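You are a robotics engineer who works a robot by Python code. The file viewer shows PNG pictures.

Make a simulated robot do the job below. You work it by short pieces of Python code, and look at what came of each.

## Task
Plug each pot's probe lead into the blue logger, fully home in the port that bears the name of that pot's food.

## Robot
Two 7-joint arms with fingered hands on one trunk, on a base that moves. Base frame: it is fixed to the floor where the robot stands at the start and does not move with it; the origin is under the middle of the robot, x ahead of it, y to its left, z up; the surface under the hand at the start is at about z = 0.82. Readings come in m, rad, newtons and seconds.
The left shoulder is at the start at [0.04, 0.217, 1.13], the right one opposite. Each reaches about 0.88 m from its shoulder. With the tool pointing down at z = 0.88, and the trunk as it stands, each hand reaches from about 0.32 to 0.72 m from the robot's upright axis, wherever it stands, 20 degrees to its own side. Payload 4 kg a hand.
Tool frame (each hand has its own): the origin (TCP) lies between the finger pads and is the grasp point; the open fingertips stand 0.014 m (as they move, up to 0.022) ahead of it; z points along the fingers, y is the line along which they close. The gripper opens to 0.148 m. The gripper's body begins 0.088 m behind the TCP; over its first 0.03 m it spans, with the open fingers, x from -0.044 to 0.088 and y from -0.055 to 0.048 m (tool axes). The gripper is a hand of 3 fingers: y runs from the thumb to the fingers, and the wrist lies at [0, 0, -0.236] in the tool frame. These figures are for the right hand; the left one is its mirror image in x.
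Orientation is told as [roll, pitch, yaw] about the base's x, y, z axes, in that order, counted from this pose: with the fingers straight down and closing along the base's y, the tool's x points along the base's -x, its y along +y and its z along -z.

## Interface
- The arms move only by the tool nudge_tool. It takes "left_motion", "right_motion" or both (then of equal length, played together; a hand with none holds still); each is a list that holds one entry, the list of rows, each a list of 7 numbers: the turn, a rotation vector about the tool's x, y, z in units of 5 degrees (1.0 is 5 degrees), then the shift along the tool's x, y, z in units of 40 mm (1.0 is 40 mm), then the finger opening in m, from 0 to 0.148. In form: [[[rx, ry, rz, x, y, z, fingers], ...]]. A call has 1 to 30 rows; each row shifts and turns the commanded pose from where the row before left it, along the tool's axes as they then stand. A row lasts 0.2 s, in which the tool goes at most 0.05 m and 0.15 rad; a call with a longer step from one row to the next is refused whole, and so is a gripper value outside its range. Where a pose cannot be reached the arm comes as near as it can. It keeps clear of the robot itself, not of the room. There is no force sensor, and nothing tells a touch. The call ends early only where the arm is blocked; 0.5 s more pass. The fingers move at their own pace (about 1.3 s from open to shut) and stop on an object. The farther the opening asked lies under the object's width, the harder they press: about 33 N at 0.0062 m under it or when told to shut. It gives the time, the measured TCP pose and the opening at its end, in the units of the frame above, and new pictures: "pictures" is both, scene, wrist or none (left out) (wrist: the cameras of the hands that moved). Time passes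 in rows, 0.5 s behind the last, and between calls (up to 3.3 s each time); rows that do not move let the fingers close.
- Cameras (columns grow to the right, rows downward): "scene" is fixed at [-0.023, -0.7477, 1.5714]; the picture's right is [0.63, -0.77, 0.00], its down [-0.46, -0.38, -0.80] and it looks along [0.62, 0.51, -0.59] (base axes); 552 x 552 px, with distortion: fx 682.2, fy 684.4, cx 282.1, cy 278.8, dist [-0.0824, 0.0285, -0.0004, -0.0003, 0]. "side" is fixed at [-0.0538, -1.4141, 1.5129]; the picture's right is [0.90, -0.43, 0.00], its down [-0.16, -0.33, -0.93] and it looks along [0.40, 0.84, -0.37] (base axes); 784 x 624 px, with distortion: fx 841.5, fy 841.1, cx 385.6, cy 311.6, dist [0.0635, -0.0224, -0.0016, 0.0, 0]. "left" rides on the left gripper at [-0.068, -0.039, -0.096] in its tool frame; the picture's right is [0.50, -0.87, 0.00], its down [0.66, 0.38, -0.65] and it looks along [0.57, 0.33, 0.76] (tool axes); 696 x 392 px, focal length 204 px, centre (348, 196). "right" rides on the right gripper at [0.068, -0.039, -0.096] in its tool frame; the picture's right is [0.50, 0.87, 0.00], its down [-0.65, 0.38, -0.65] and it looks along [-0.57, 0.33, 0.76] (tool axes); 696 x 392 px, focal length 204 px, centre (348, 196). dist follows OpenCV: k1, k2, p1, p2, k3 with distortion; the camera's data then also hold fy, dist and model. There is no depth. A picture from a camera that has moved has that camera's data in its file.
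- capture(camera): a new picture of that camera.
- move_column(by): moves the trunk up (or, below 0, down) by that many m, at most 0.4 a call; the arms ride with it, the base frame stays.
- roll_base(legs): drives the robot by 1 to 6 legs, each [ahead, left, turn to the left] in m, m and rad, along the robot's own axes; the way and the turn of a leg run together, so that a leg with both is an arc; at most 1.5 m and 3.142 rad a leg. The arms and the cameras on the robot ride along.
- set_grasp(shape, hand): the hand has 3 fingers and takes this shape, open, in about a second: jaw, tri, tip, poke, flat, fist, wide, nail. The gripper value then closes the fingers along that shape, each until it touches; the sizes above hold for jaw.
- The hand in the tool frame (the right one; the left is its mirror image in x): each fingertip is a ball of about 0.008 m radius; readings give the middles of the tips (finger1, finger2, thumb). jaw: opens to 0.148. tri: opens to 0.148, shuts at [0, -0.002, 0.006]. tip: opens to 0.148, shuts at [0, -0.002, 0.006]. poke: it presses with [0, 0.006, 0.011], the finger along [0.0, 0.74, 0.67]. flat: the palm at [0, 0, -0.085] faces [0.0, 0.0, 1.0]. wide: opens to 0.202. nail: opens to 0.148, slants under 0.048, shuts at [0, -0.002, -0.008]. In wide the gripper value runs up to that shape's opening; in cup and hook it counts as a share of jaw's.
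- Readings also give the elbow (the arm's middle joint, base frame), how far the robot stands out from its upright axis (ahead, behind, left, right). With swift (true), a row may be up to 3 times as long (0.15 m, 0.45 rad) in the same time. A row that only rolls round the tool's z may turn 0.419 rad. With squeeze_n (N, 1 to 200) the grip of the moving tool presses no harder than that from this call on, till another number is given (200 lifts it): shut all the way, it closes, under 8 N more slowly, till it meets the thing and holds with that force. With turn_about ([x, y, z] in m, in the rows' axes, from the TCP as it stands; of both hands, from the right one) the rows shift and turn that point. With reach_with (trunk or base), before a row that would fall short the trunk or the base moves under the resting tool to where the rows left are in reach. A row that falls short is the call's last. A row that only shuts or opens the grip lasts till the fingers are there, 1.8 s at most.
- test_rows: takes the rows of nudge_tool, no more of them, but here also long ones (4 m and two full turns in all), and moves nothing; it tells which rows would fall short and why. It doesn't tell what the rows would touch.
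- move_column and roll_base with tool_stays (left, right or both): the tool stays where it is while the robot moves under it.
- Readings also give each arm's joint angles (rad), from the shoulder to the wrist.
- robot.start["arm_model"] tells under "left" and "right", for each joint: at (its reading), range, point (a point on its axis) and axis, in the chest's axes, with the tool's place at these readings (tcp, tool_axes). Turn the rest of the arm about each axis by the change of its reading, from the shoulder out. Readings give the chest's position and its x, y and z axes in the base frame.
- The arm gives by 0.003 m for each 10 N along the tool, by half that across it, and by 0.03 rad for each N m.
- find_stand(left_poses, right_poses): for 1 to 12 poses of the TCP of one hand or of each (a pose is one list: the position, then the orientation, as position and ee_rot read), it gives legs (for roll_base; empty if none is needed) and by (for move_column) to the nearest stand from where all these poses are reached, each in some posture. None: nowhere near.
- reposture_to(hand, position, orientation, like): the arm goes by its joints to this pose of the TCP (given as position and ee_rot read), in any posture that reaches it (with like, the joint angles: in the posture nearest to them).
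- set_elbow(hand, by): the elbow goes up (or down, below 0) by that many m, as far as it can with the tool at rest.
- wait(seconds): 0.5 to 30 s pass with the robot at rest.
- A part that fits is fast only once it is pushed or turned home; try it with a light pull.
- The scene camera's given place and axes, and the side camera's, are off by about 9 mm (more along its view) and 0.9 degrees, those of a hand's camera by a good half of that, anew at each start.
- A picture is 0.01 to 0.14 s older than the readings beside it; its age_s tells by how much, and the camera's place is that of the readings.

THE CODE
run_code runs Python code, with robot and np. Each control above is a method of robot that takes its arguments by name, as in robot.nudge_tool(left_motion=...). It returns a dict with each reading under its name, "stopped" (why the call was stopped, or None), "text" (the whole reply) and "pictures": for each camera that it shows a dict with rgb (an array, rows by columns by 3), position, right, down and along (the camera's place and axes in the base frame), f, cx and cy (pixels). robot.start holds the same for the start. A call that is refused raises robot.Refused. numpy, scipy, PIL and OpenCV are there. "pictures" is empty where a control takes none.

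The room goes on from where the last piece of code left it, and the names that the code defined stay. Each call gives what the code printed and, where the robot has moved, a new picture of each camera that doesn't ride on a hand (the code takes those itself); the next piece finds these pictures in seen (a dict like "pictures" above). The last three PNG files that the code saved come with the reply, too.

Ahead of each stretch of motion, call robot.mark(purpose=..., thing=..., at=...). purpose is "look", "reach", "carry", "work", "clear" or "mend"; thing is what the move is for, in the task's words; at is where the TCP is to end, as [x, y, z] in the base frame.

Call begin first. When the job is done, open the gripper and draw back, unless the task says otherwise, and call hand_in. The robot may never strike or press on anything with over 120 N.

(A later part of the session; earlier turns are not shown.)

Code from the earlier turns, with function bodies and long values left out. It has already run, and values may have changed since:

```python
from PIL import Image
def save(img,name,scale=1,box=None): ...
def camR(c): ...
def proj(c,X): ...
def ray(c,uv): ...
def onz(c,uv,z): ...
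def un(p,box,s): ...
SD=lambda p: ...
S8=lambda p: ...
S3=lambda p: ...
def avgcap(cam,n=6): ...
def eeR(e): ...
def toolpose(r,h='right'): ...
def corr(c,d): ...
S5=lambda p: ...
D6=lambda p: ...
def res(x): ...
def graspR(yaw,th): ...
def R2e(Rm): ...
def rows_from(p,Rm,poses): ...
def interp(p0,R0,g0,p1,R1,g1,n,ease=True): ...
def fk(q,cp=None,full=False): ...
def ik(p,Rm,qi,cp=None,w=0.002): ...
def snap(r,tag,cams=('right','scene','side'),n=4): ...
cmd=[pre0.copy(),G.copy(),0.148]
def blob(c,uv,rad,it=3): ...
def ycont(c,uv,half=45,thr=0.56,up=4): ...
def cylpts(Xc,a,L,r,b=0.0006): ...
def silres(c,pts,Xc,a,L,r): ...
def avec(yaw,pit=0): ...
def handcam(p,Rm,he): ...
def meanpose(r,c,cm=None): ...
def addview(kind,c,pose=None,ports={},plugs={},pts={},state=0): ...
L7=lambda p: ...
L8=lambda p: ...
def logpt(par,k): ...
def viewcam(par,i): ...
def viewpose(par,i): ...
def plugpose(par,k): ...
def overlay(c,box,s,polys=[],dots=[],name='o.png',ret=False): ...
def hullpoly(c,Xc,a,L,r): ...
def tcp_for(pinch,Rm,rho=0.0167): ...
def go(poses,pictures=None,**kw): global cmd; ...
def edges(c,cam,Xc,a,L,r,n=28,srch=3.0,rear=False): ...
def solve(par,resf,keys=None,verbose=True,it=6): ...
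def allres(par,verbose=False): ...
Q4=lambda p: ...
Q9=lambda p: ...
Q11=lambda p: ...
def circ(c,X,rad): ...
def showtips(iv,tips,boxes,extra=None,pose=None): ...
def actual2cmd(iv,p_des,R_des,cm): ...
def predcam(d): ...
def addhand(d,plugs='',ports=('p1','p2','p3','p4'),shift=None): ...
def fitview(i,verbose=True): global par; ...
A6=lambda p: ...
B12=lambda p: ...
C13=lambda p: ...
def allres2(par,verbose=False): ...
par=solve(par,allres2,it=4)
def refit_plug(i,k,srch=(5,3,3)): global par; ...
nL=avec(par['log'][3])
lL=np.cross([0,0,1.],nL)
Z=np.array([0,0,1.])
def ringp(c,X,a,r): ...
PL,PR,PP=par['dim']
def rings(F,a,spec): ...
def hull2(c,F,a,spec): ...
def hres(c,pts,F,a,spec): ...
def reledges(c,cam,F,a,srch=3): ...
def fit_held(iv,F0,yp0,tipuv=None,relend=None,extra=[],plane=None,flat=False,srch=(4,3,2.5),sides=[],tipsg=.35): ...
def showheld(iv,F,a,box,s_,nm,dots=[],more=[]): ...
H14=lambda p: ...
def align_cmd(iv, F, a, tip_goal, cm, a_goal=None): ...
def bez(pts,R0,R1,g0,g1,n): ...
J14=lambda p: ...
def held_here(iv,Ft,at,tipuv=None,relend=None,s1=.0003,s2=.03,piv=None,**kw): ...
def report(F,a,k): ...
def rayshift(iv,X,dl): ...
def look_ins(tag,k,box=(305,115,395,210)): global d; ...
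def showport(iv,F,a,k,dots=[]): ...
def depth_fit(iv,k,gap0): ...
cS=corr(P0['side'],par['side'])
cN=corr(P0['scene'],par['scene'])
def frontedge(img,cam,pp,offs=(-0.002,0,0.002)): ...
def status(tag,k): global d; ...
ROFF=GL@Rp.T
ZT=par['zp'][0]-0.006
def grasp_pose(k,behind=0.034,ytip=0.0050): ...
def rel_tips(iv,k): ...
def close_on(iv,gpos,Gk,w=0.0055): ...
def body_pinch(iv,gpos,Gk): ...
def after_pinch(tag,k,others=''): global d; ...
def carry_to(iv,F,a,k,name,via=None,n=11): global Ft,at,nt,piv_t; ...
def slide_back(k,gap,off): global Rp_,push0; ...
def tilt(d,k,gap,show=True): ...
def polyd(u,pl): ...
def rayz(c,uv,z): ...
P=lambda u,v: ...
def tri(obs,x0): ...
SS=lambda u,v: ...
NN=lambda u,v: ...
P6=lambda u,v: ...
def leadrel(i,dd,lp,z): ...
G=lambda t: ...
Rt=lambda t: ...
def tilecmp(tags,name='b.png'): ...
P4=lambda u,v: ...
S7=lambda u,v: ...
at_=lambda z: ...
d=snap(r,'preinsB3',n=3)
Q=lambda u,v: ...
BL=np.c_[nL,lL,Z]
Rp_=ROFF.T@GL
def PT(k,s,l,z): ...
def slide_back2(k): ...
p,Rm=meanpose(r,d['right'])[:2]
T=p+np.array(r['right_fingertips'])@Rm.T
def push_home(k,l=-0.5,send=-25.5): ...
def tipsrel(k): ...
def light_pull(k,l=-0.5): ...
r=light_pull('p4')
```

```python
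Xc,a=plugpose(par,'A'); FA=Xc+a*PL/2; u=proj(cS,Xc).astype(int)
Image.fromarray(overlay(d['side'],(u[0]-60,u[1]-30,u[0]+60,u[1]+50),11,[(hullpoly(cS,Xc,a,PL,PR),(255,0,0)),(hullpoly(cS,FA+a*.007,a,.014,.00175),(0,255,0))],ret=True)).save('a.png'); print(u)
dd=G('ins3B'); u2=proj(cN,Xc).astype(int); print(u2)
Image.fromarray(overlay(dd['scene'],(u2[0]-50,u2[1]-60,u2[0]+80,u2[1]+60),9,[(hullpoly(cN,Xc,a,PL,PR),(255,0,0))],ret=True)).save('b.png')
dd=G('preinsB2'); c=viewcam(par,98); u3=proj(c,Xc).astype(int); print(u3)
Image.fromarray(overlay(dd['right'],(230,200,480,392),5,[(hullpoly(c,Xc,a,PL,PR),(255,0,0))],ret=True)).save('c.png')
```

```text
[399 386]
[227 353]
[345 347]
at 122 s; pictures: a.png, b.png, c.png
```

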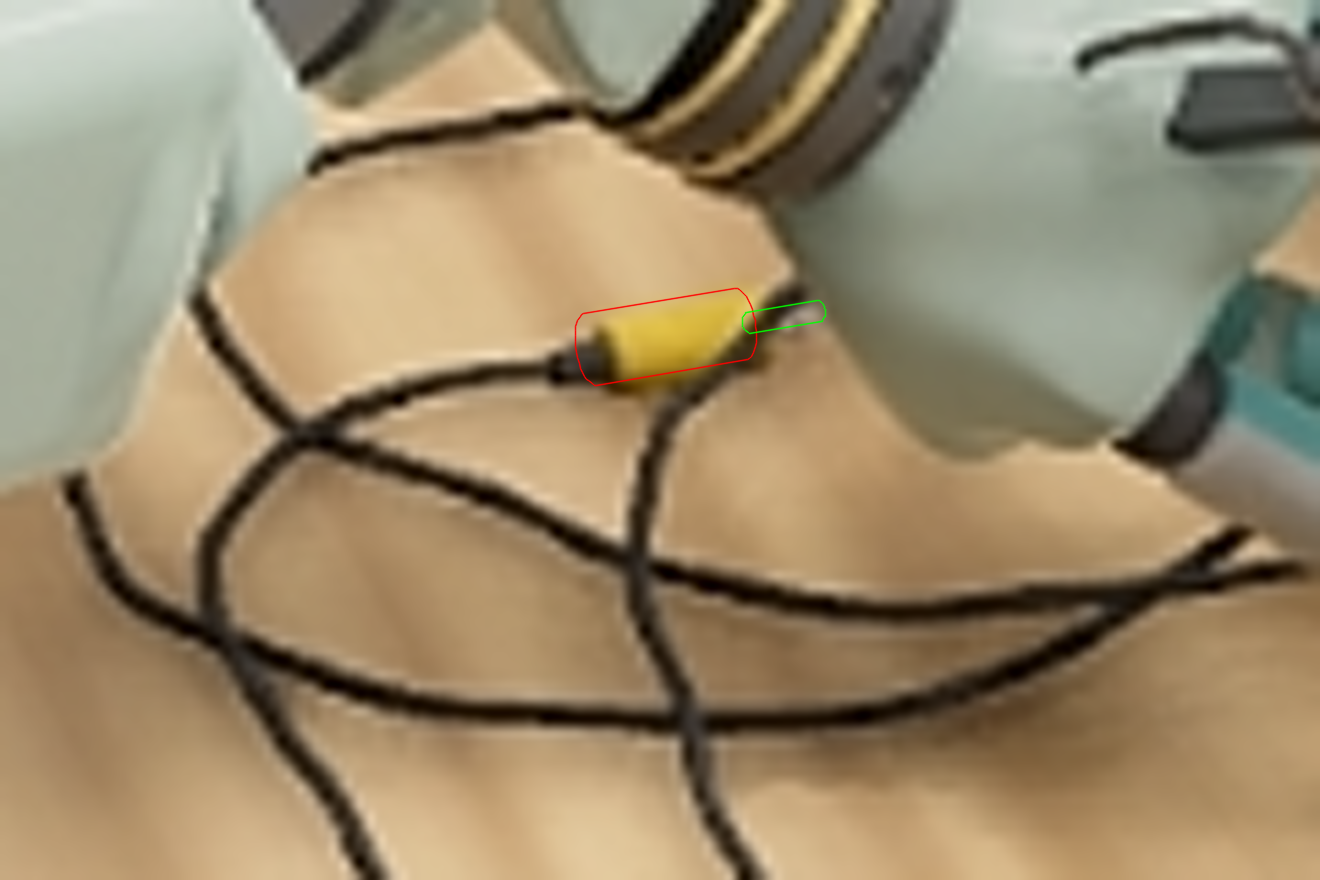

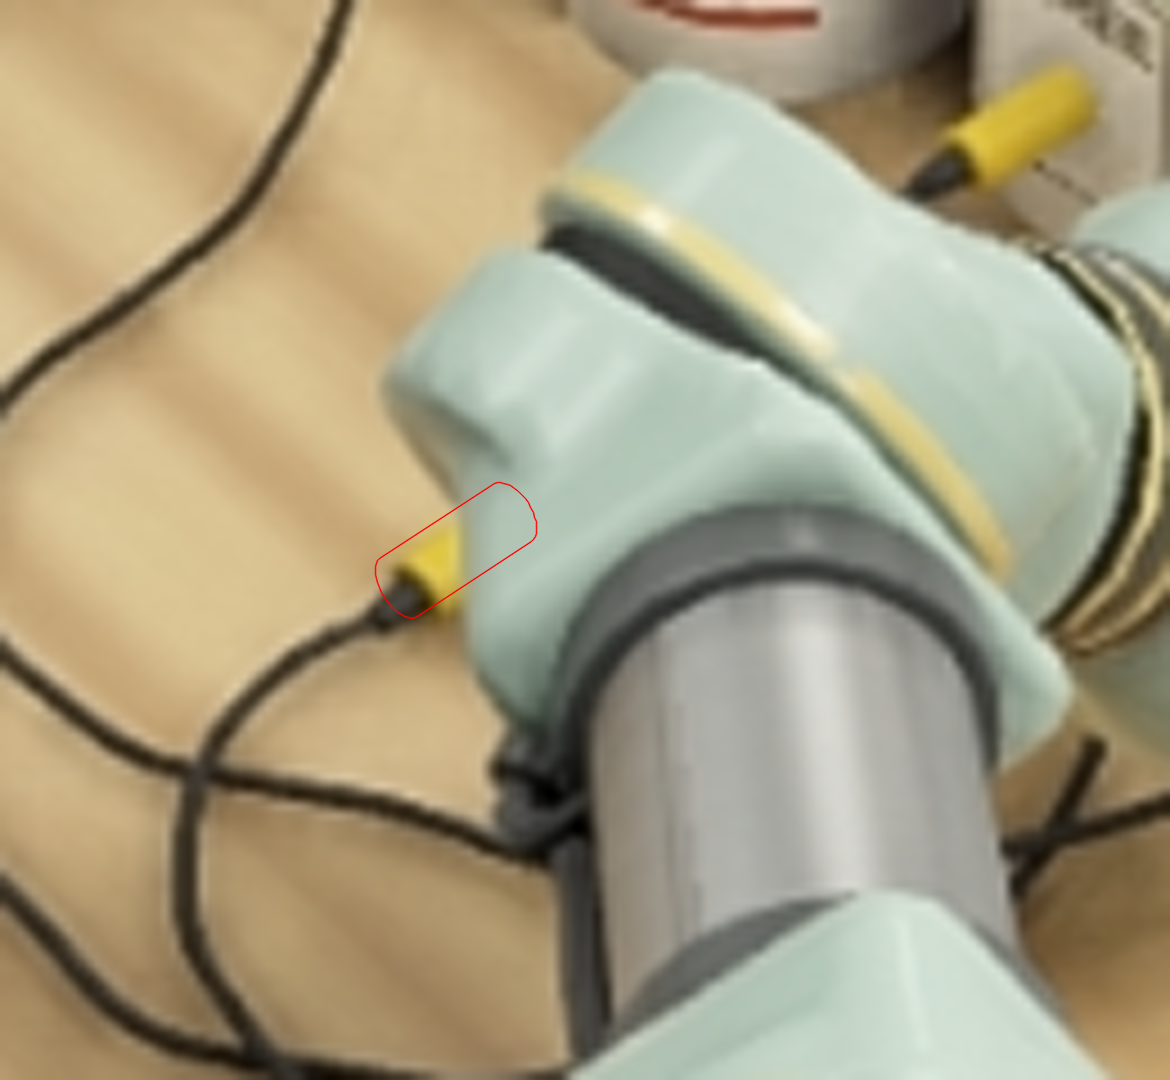

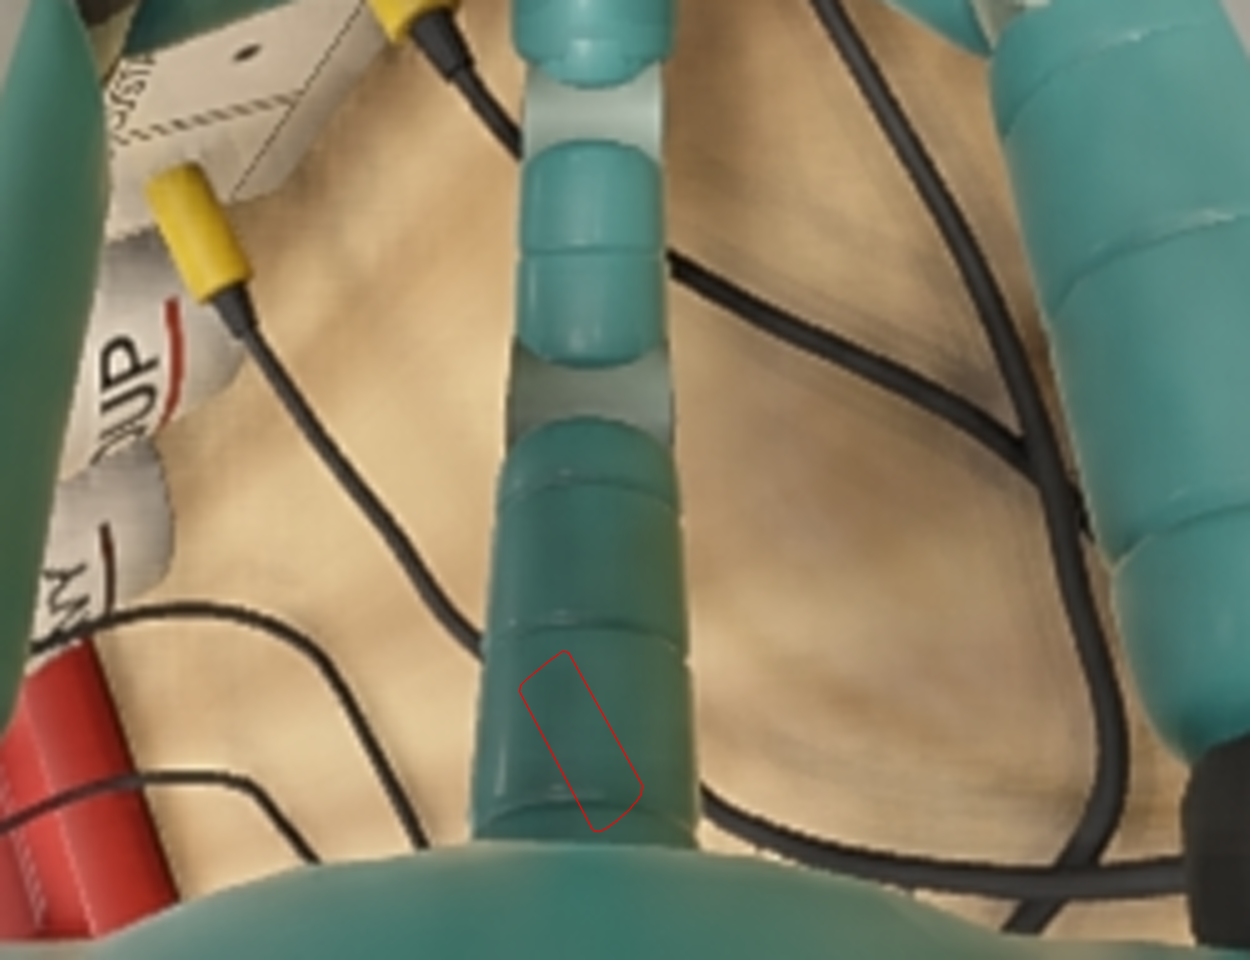

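```python
par['A']=np.array([0.5610,-0.1945,-0.09])
gA,GA,aA=grasp_pose('A',behind=0.0205,ytip=0.0063); RA=ROFF.T@graspR(-7,55)
hov=gA+Z*0.028+np.array([0.0005,0,0])
c0=cmd[0].copy(); c1=c0-nL*0.003+Z*0.002; c2=c0-nL*0.010+Z*0.016
first=[(c1,cmd[1],0.02),(c2,cmd[1],0.028)]
ps=bez([c2,c2-nL*0.02+Z*0.03,np.array([0.553,-0.215,0.905]),hov],cmd[1],RA,0.028,0.028,9)
print(robot.test_rows(right_motion=[rows_from(cmd[0],cmd[1],first+ps+[(gA,RA,0.028)])])['text'])
robot.mark(purpose='clear',thing='gravy probe lead plug',at=c2.tolist())
r=go(first)
robot.mark(purpose='reach',thing='custard probe lead plug',at=gA.tolist())
r=go(ps)
d=snap(r,'preA'); d['cmd']=(cmd[0].copy(),cmd[1].copy()); iv=addhand(d,'',ports=('p2',)); pts=refit_plug(iv,'A',srch=(6,4,3)); rel_tips(iv,'A')
Xc,a=plugpose(par,'A'); showheld(iv,Xc+a*PL/2,a,(230,60,500,290),4,'a.png',[pts]); save(d['side'],'b.png',7,(340,330,530,450)); save(d['scene'],'c.png',6,(190,280,390,430))
for k in ('p1','p3','p4'): print(k,frontedge(d['side']['rgb'],cS,logpt(par,k)),frontedge(d['scene']['rgb'],cN,logpt(par,k)))
```

```text
every row is in reach
right fingertips at the last pose, as now bent (base frame): [[0.555, -0.202, 0.833], [0.557, -0.184, 0.833], [0.564, -0.194, 0.843]]
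t 123.3 stopped None cmd [ 0.6233 -0.3593  0.8847] meas-cmd mm [-1.   0.2  0.2] rot [ 0.0014 -0.0038  0.0005] w 0.0288
  tips [[0.0197, 0.0102, 0.0062], [-0.0195, 0.0114, 0.0068], [-0.0002, -0.022, 0.0056]] q [1.208, 1.066, -1.449, 1.951, 0.744, -1.265, -1.431] chest z 1.1298
t 125.5 stopped None cmd [ 0.5538 -0.193   0.8652] meas-cmd mm [0.3 0.8 0.6] rot [ 0.0027 -0.0029 -0.0028] w 0.0287
  tips [[0.0197, 0.0102, 0.0062], [-0.0195, 0.0114, 0.0068], [-0.0002, -0.022, 0.0056]] q [1.14, 0.745, -1.503, 2.236, 0.857, -1.958, -0.925] chest z 1.1275
rms 0.0 6
v112 [0. 0. 0. 0. 0. 0.] +- [0.001 0.001 0.001 0.002 0.002 0.002]
A [ 0.5609 -0.1954 -0.0226] 7
tips rel front (along,left,up) mm [[-24.4192 -16.7595  27.229 ]
 [-20.6208  22.26    26.009 ]
 [ -4.5759   1.1398  54.0445]]
p1 [-0.8 -0.8 -0.9] [-0.7 -0.7 -0.9]
p3 [-0.8 -0.9 -1.2] [-0.9 -0.9 -1.1]
p4 [-0.   0.1 -0. ] [-0.6 -0.5 -0.4]
at 126 s; pictures: scene, side, a.png, b.png, c.png
```

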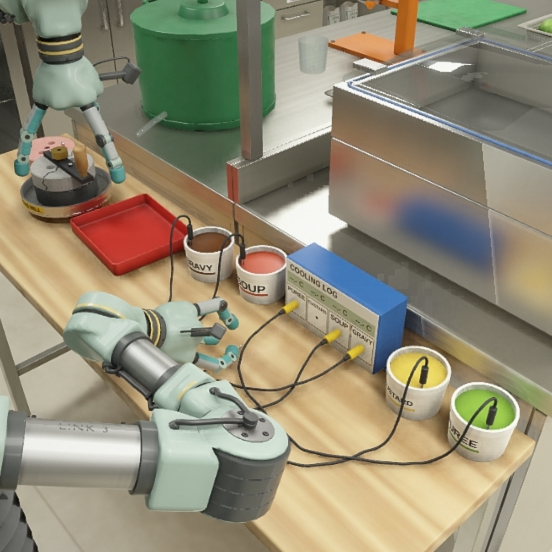

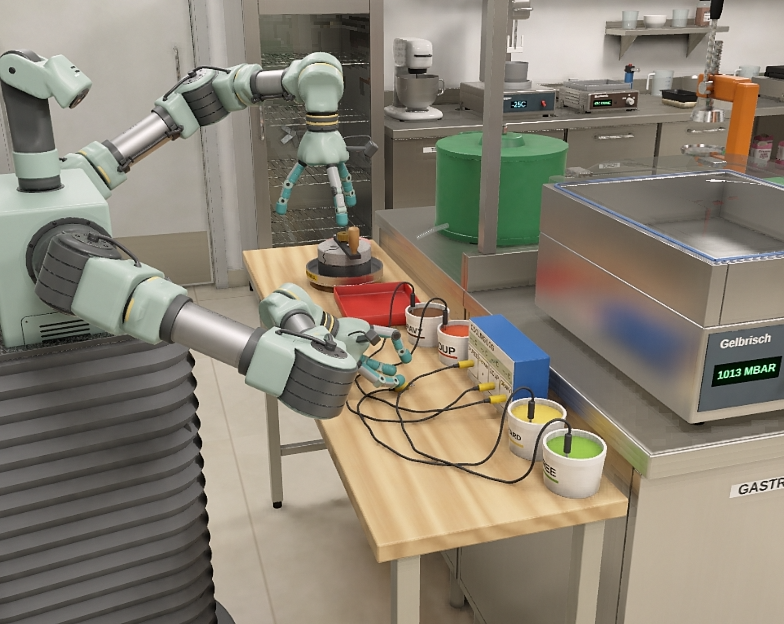

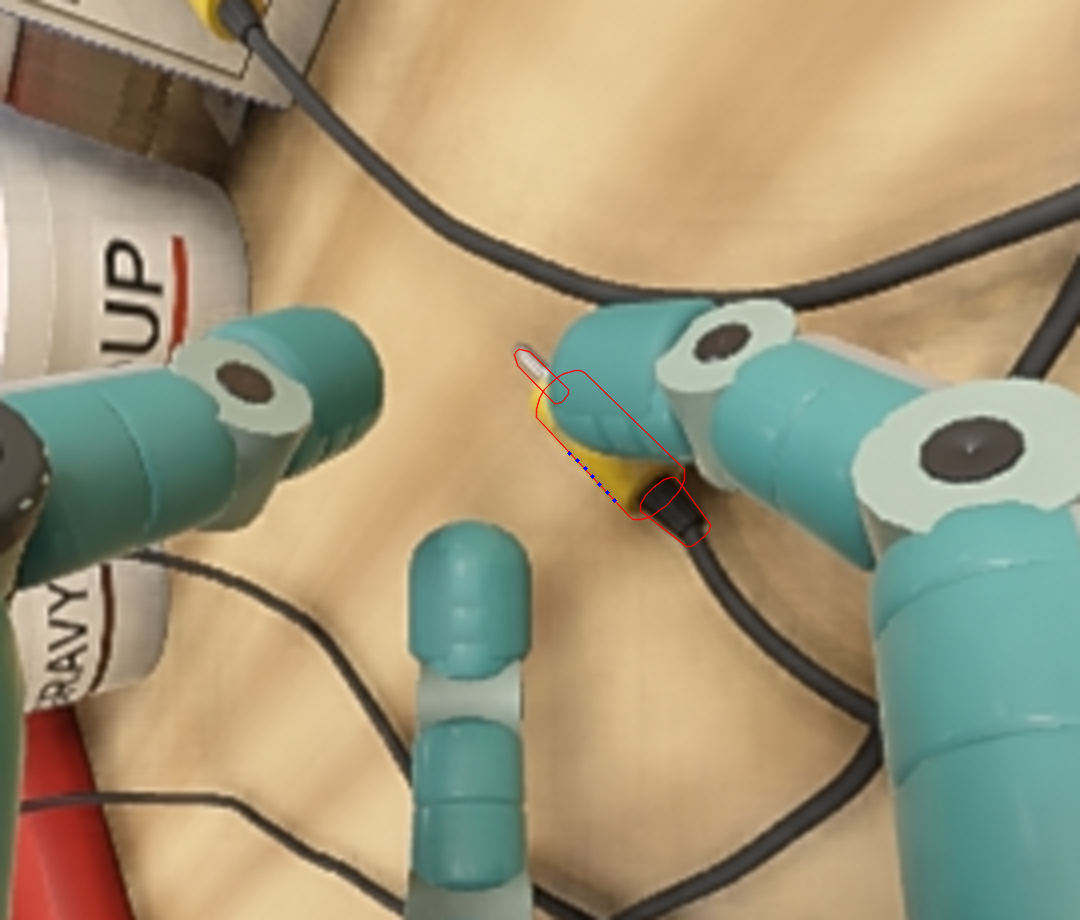

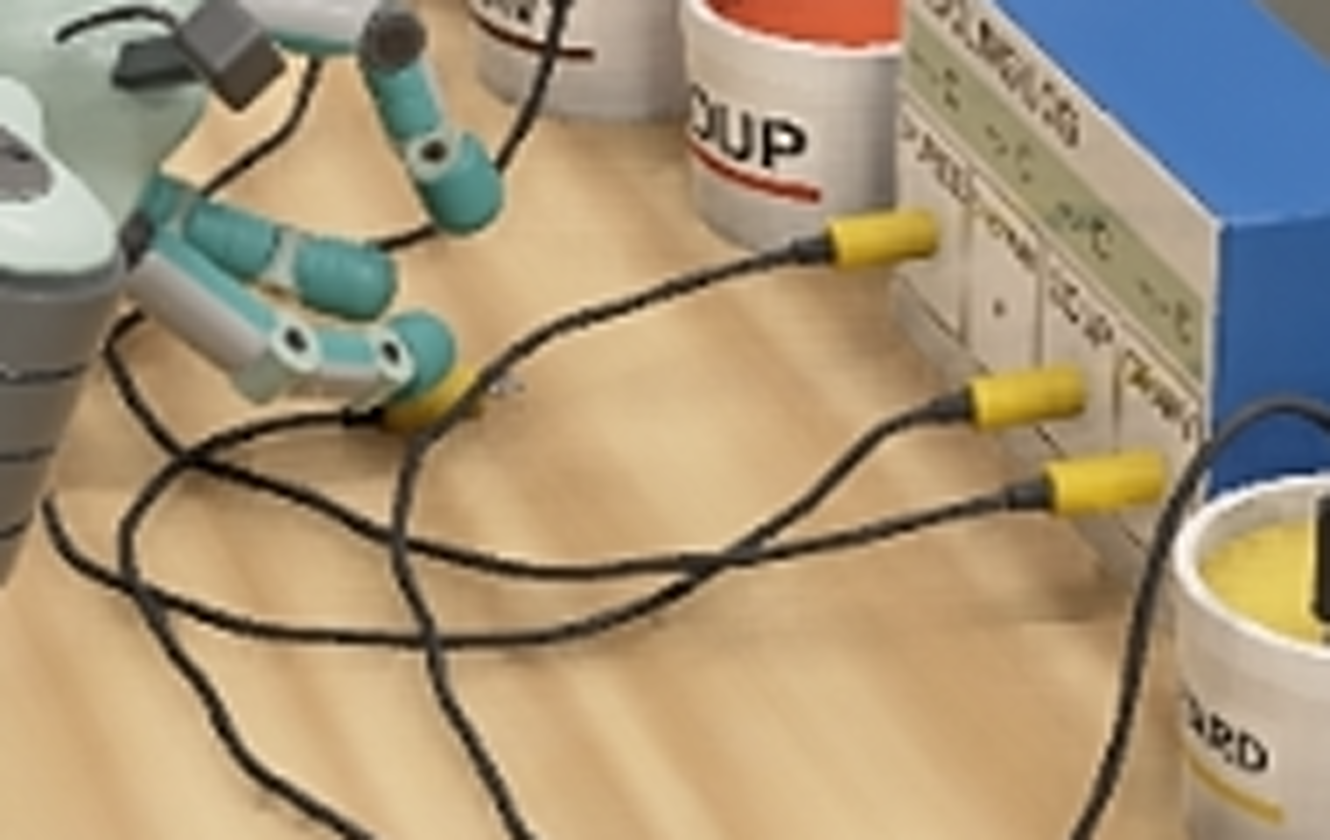

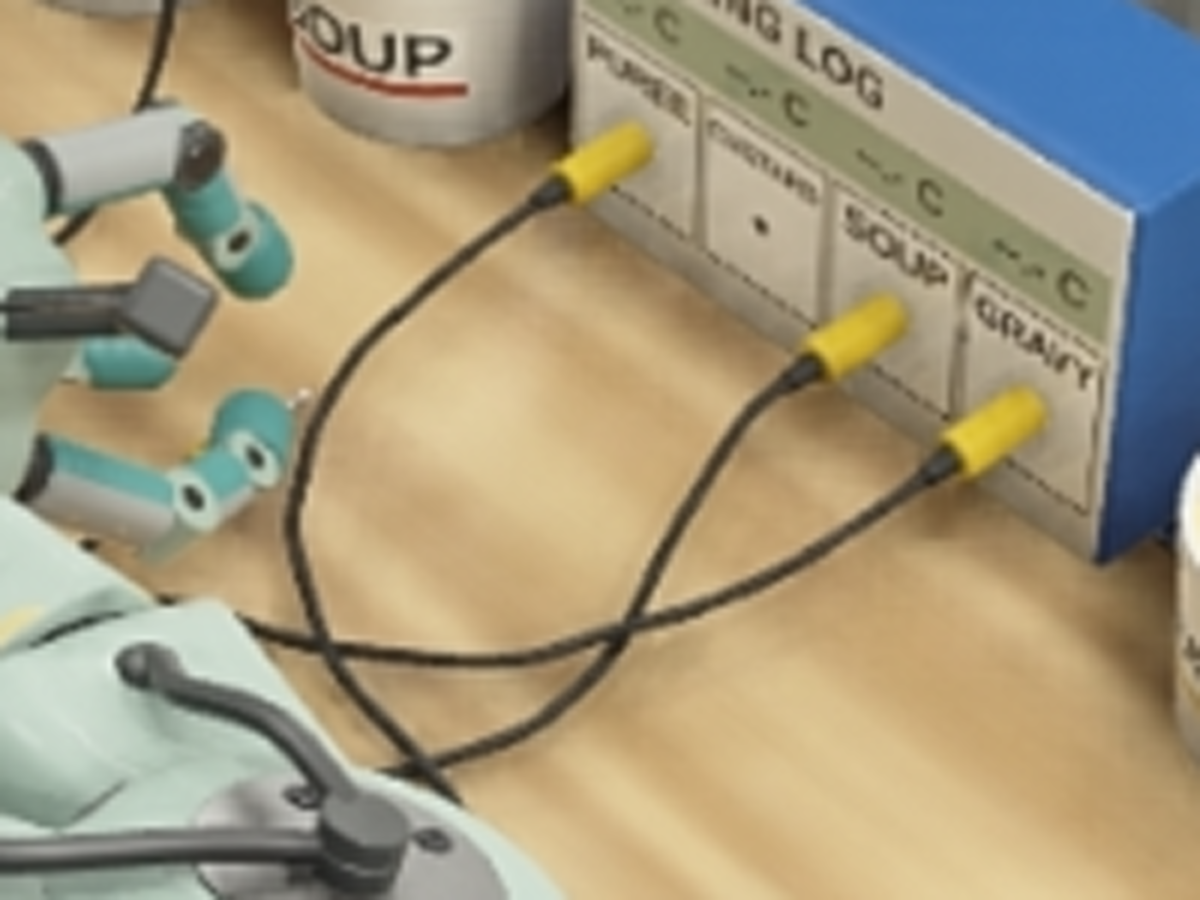

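```python
c=viewcam(par,iv)
tp=rayz(c,P4(521,351),0.8266); b_=rayz(c,P4(690,530),0.8266); a=(tp-b_)/np.linalg.norm(tp-b_); print(tp,b_,np.linalg.norm(tp-b_),np.degrees(np.arctan2(a[1],a[0])))
Xc=(tp+b_)/2+a*(0.0257-0.0136-0.014); print(Xc)
F,a,yp,e1,e2=fit_held(iv,Xc+a*PL/2,[np.arctan2(a[1],a[0]),0],flat=True,tipuv=P4(521,351),relend=P4(690,530)); Xc=F-a*PL/2; par['A']=np.array([Xc[0],Xc[1],yp[0]]); print(par['A'])
showheld(iv,F,a,(345,135,420,205),14,'a.png',[e1,e2]); rel_tips(iv,'A')
MA=np.c_[a,np.cross(Z,a),Z]
N6=lambda u,v:np.array([190+u/6-.5,280+v/6-.5]); S7=lambda u,v:np.array([340+u/7-.5,330+v/7-.5])
def dense(L): L=np.array(L); return np.vstack([L[i]+(L[i+1]-L[i])*t for i in range(len(L)-1) for t in np.linspace(0,1,25)])
SN=dense([N6(*q) for q in [(535,200),(450,270),(370,340),(325,400),(300,470),(291,530),(303,590),(325,645),(370,705),(425,765)]])
SSd=dense([S7(*q) for q in [(795,250),(680,285),(560,325),(490,375),(420,440),(402,500),(400,560),(415,605),(432,645),(445,700)]])
for q in [(300,88),(370,162),(450,228),(530,265),(610,294),(720,298),(800,295),(900,268),(1000,230),(1075,200)]:
    zs=np.arange(0.821,0.87,0.0005); e=[np.hypot(np.min(np.linalg.norm(SSd-proj(cS,rayz(c,P4(*q),z)),axis=1)),np.min(np.linalg.norm(SN-proj(cN,rayz(c,P4(*q),z)),axis=1))) for z in zs]; j=int(np.argmin(e)); X=rayz(c,P4(*q),zs[j]); print(q,X,round(e[j],2),np.round((X-F)@MA*1e3,0))
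print('A lead',[np.round((rayz(c,P4(*q),0.8255)-F)@MA*1e3,0).tolist() for q in [(705,560),(740,620),(800,675),(870,715)]])
```

```text
[ 0.5884 -0.1967  0.8266] [ 0.5387 -0.1945  0.8266] 0.049743472826846186 -2.5440229874098015
[ 0.5617 -0.1955  0.8266]
F [ 0.5762 -0.1957  0.8266] yaw,pitch deg [-1.306  -0.0369] sd [0.2689 0.1855 0.1004 0.3772 0.176 ] n 12 6 rms 1.0028168235760564
[ 0.5622 -0.1954 -0.0228]
tips rel front (along,left,up) mm [[-25.7291 -16.7784  27.229 ]
 [-21.9402  22.2421  26.009 ]
 [ -5.8902   1.1257  54.0445]]
(300, 88) [ 0.641  -0.2164  0.8565] 0.33 [ 65. -19.  30.]
(370, 162) [ 0.6186 -0.2135  0.8525] 0.29 [ 43. -17.  26.]
(450, 228) [ 0.5953 -0.2134  0.85  ] 0.34 [ 19. -17.  23.]
(530, 265) [ 0.5788 -0.2163  0.8465] 0.56 [  3. -21.  20.]
(610, 294) [ 0.5658 -0.2195  0.842 ] 0.39 [-10. -24.  15.]
(720, 298) [ 0.5509 -0.228   0.8395] 0.72 [-25. -33.  13.]
(800, 295) [ 0.5419 -0.2339  0.838 ] 0.52 [-33. -39.  11.]
(900, 268) [ 0.5338 -0.2426  0.8365] 0.82 [-41. -48.  10.]
(1000, 230) [ 0.5273 -0.251   0.836 ] 1.22 [-48. -56.   9.]
(1075, 200) [ 0.5234 -0.2568  0.8345] 0.94 [-51. -62.   8.]
A lead [[-42.0, 3.0, -1.0], [-53.0, 6.0, -1.0], [-65.0, 5.0, -1.0], [-76.0, 1.0, -1.0]]
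at 126 s; pictures: a.png
```

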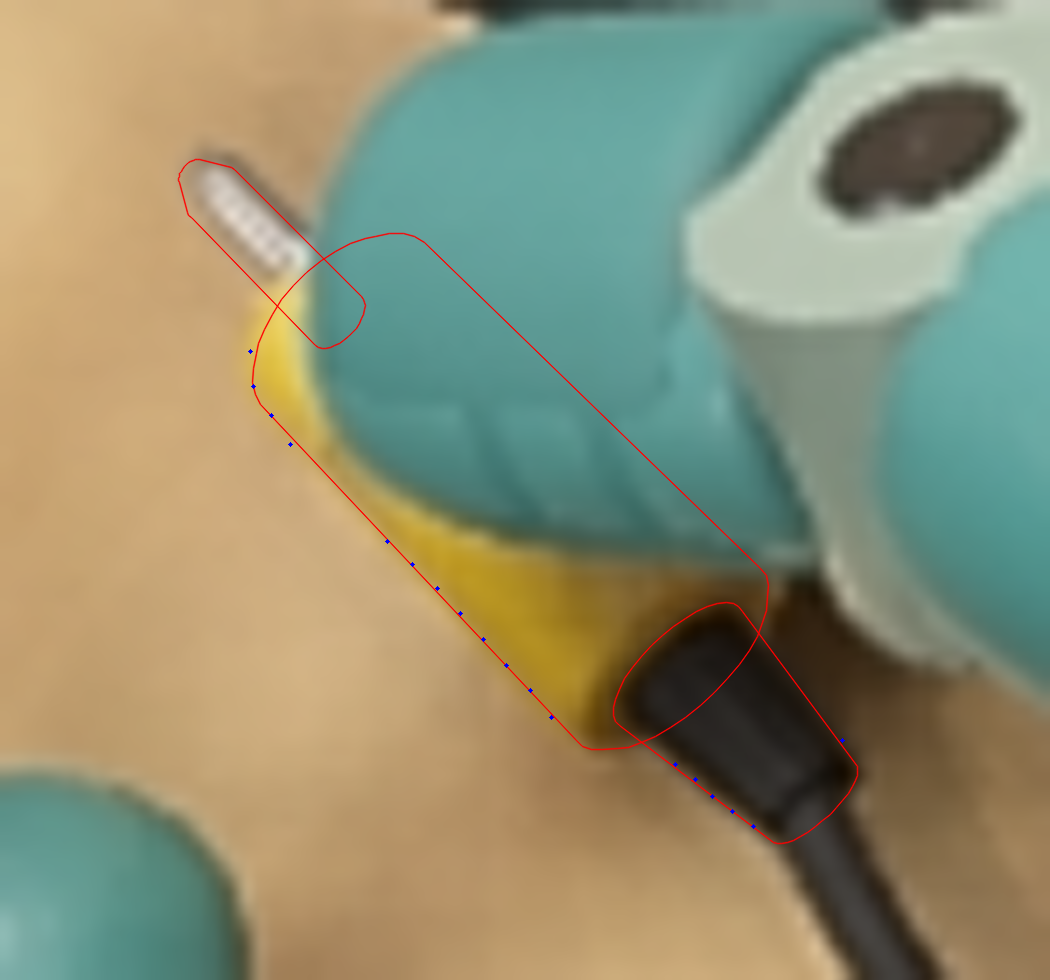

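```python
par['A']=np.array([0.5622,-0.1955,np.radians(-2)])
Xc,a=plugpose(par,'A'); GA=graspR(-4.0,55)
pw=Xc+a*(PL/2-0.021); pw[2]=ZT+0.008
gA=pw-GA@np.array([-0.0003,0.0063,0.006])
pc,Rc=actual2cmd(iv,gA,GA,cmd); print(pc,gA,cmd[0]); tgt=pc.copy(); tgt[2]=0.8395
robot.mark(purpose='reach',thing='custard probe lead plug',at=gA.tolist())
r=go(bez([cmd[0],tgt+Z*0.012+lL*0.001,tgt],cmd[1],Rc,0.023,0.023,4))
d=snap(r,'atA'); d['cmd']=(cmd[0].copy(),cmd[1].copy()); iv=addhand(d,'',ports=()); rel_tips(iv,'A'); pts=refit_plug(iv,'A'); rel_tips(iv,'A')
Xc,a=plugpose(par,'A'); showheld(iv,Xc+a*PL/2,a,(270,80,450,240),6,'a.png',[pts]); save(d['side'],'b.png',10,(340,340,470,430))
```

```text
[ 0.5544 -0.196   0.8366] [ 0.5539 -0.1955  0.8372] [ 0.5538 -0.193   0.8652]
t 126.7 stopped None cmd [ 0.5544 -0.196   0.8395] meas-cmd mm [-1.6  1.5  0.5] rot [-0.0012  0.0003 -0.0055] w 0.0241
  tips [[0.0162, 0.0093, 0.0046], [-0.0167, 0.0089, 0.0063], [0.0004, -0.0191, 0.0066]] q [1.108, 0.775, -1.546, 2.203, 0.728, -1.805, -1.011] chest z 1.1275
rms 0.0 6
v113 [0. 0. 0. 0. 0. 0.] +- [0.001 0.001 0.001 0.002 0.002 0.002]
tips rel front (along,left,up) mm [[-25.2943 -15.5274   3.3015]
 [-22.4489  17.2856   2.4832]
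 [ -6.7579  -0.2941  25.3139]]
A [ 0.5618 -0.1945 -0.0417] 20
tips rel front (along,left,up) mm [[-24.7441 -16.5447   3.3015]
 [-22.1217  16.2869   2.4832]
 [ -6.3116  -1.1859  25.3139]]
at 127 s; pictures: scene, side, a.png, b.png
```

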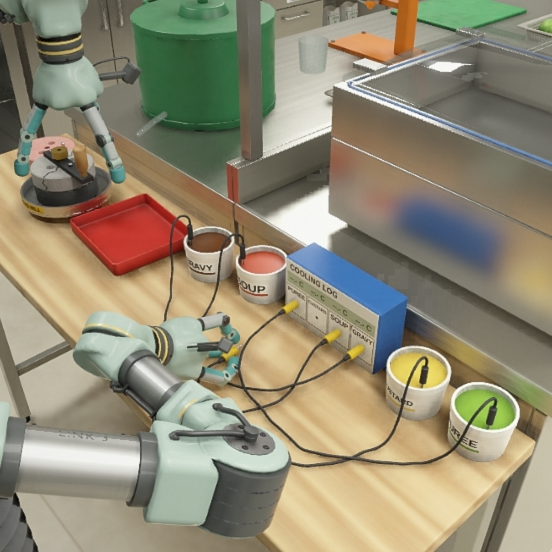

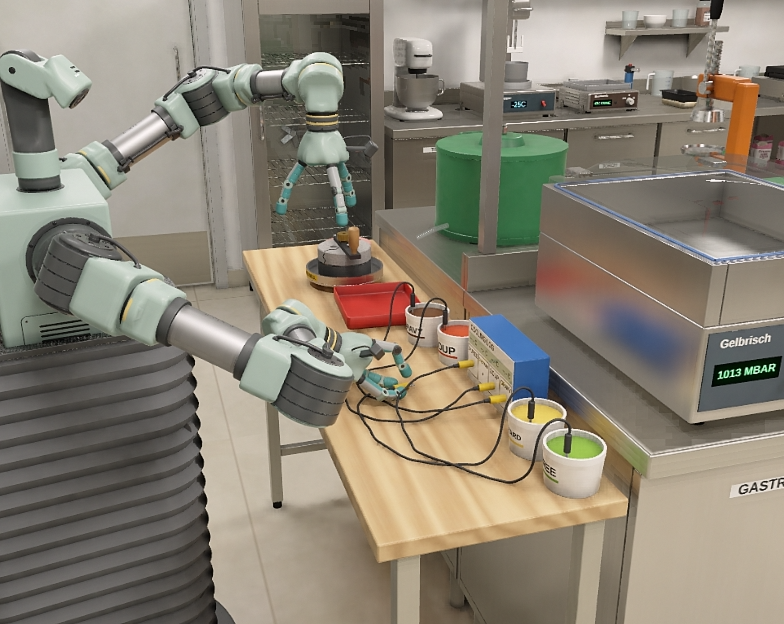

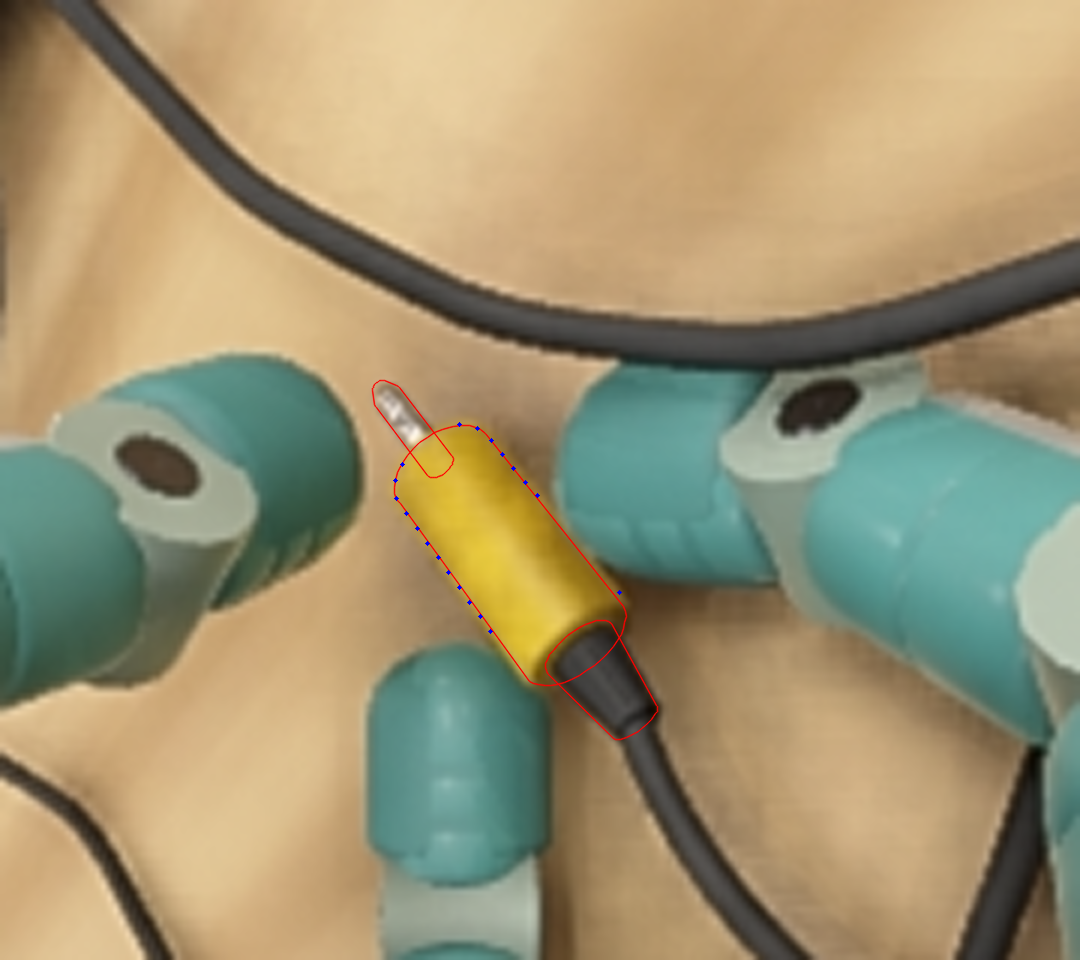

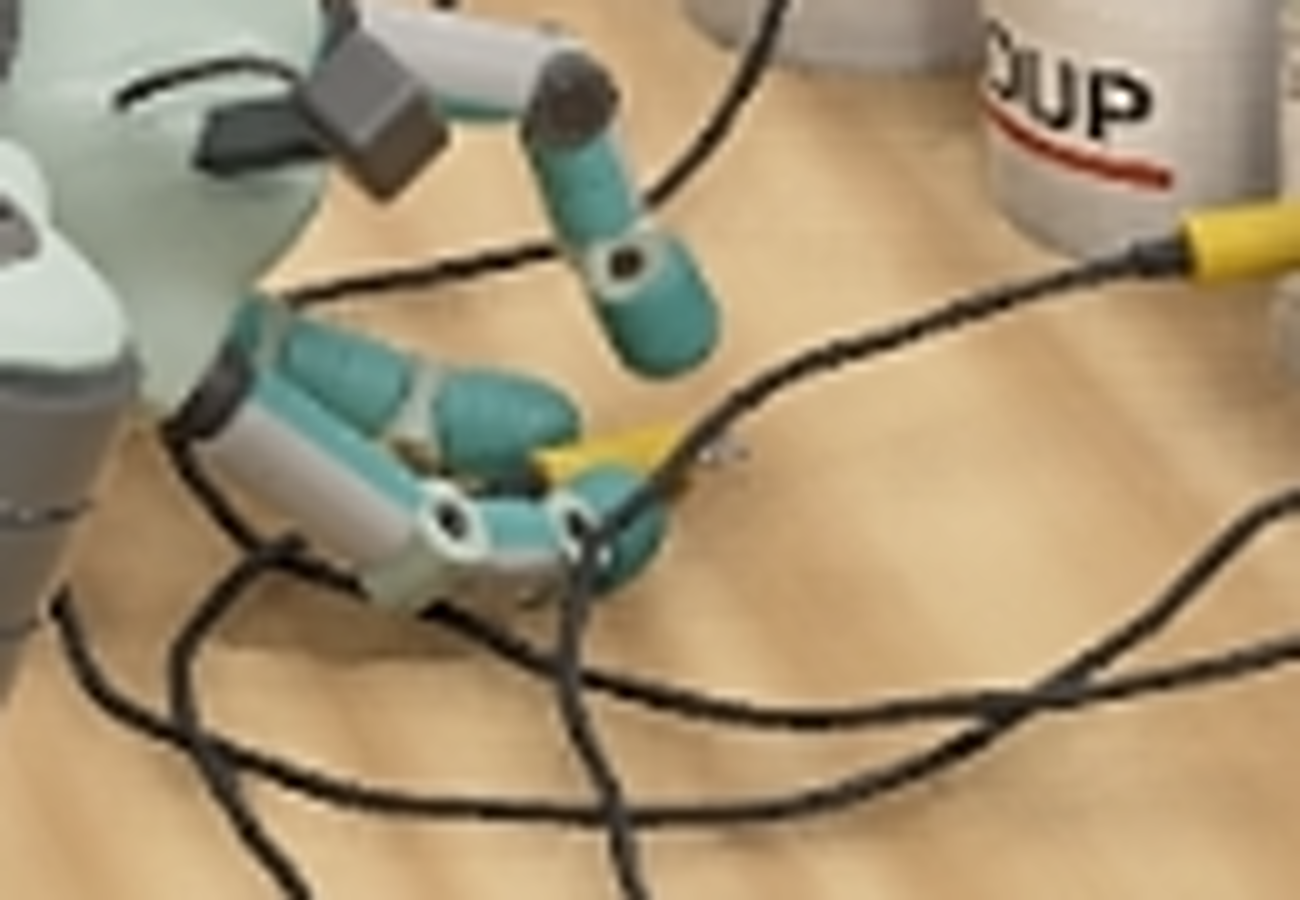

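```python
c0,R0=cmd[0].copy(),cmd[1].copy()
at_=lambda z:np.r_[c0[:2]+a[:2]*0.0008,z]
r=go([(at_(0.8388),R0,0.0175),(at_(0.8379),R0,0.0105),(at_(0.8375),R0,0.0105),(at_(0.8370),R0,0.0105),(at_(0.8364),R0,0.0105),(at_(0.8360),R0,0.0105)],squeeze_n=3)
if r['right_grip_width']<0.0132: r=go([(cmd[0],cmd[1],0.0105)]*2,squeeze_n=200)
iv,F,a=after_pinch('pinchA','A','')
print(d['right']['sd']); tilecmp(['grip3C','grip2D','pinchB13','pinchA'])
```

```text
t 133.3 stopped None cmd [ 0.5552 -0.196   0.836 ] meas-cmd mm [-0.5  0.9  0.8] rot [-0.0031  0.0024 -0.0035] w 0.0164
  tips [[0.0124, 0.0061, 0.0047], [-0.0136, 0.0065, 0.0053], [0.0002, -0.0132, 0.005]] q [1.103, 0.775, -1.55, 2.196, 0.716, -1.792, -1.014] chest z 1.1275
rms 0.0 6
v114 [0. 0. 0. 0. 0. 0.] +- [0.001 0.001 0.001 0.002 0.002 0.002]
F [ 0.578  -0.1972  0.8266] yaw,pitch deg [-3.2325 -0.0003] sd [0.3992 0.2003 0.1028 0.4572 0.171 ] n 10 7 rms 0.5707918457768371
[[-23.8608 -11.9361   2.8009]
 [-23.2236  14.0531   1.9784]
 [-12.3132   0.1872  18.3282]]
tool [ 0.0001 -0.0053  0.0256] [-0.0145 -0.5764  0.817 ]
6.319961201682361
at 134 s; pictures: scene, side, a.png, b.png
```

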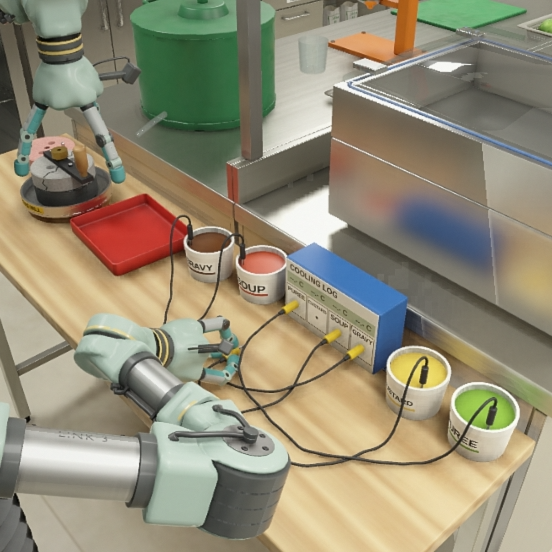

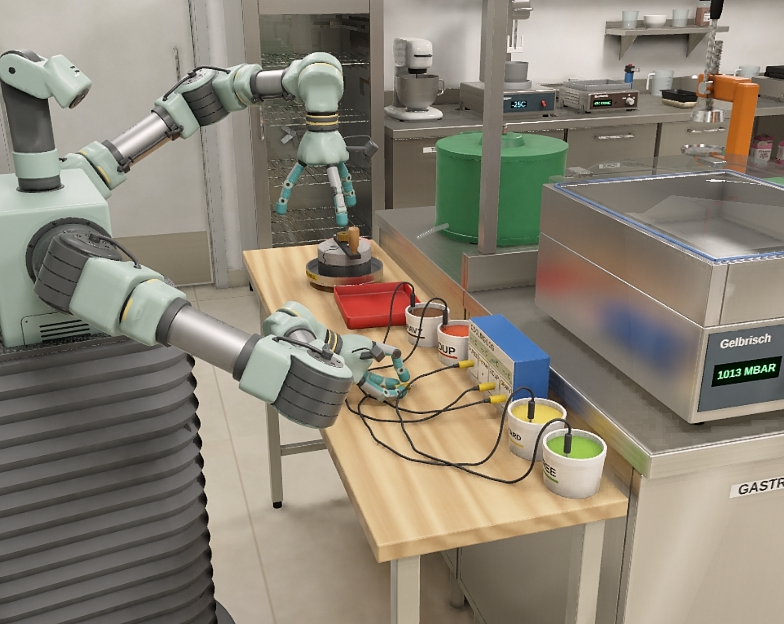

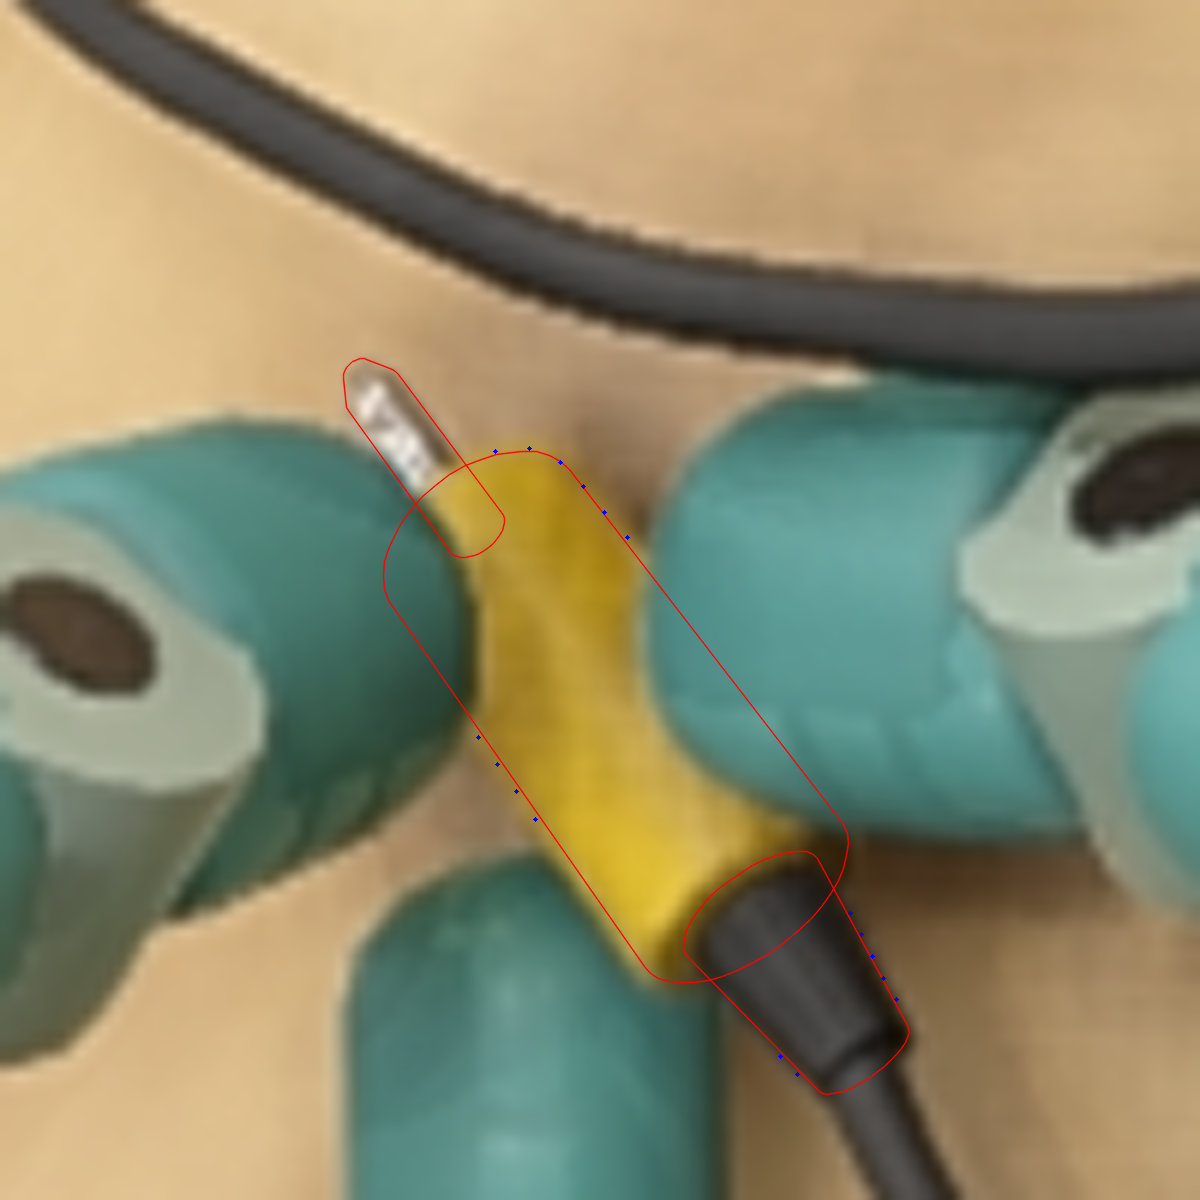

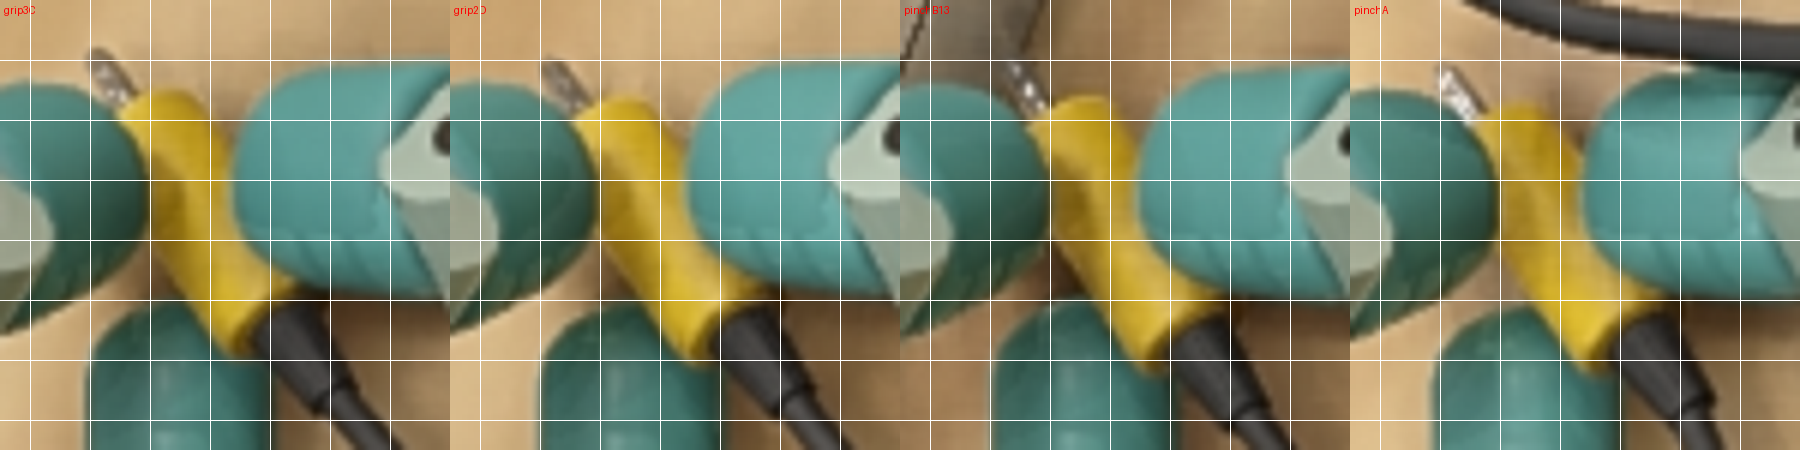

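```python
r=go([(cmd[0],cmd[1],0.0105)]*2,squeeze_n=200)
iv,F,a=after_pinch('pinchA2','A','')
print(d['right']['sd']); tilecmp(['grip3C','grip2D','pinchB13','pinchA2'])
```

```text
t 134.8 stopped None cmd [ 0.5552 -0.196   0.836 ] meas-cmd mm [-0.6  0.6  1.1] rot [-0.0031  0.0024 -0.0035] w 0.0144
  tips [[0.0098, 0.0011, 0.0036], [-0.0099, 0.0002, 0.0031], [-0.0001, -0.0032, -0.0012]] q [1.105, 0.777, -1.55, 2.196, 0.717, -1.792, -1.014] chest z 1.1276
rms 0.0 6
v115 [0. 0. 0. 0. 0. 0.] +- [0.001 0.001 0.001 0.002 0.002 0.002]
F [ 0.58   -0.1964  0.8266] yaw,pitch deg [-1.4041  0.0007] sd [0.3144 0.3022 0.1    0.7213 0.171 ] n 5 1 rms 0.15713221141662806
[[-24.1161  -9.7086   7.7184]
 [-23.0875   9.9705   8.6266]
 [-25.0943   0.2845  13.941 ]]
tool [-0.0011 -0.0063  0.0273] [-0.0466 -0.5761  0.816 ]
8.34336829587518
at 135 s; pictures: scene, side, a.png, b.png
```

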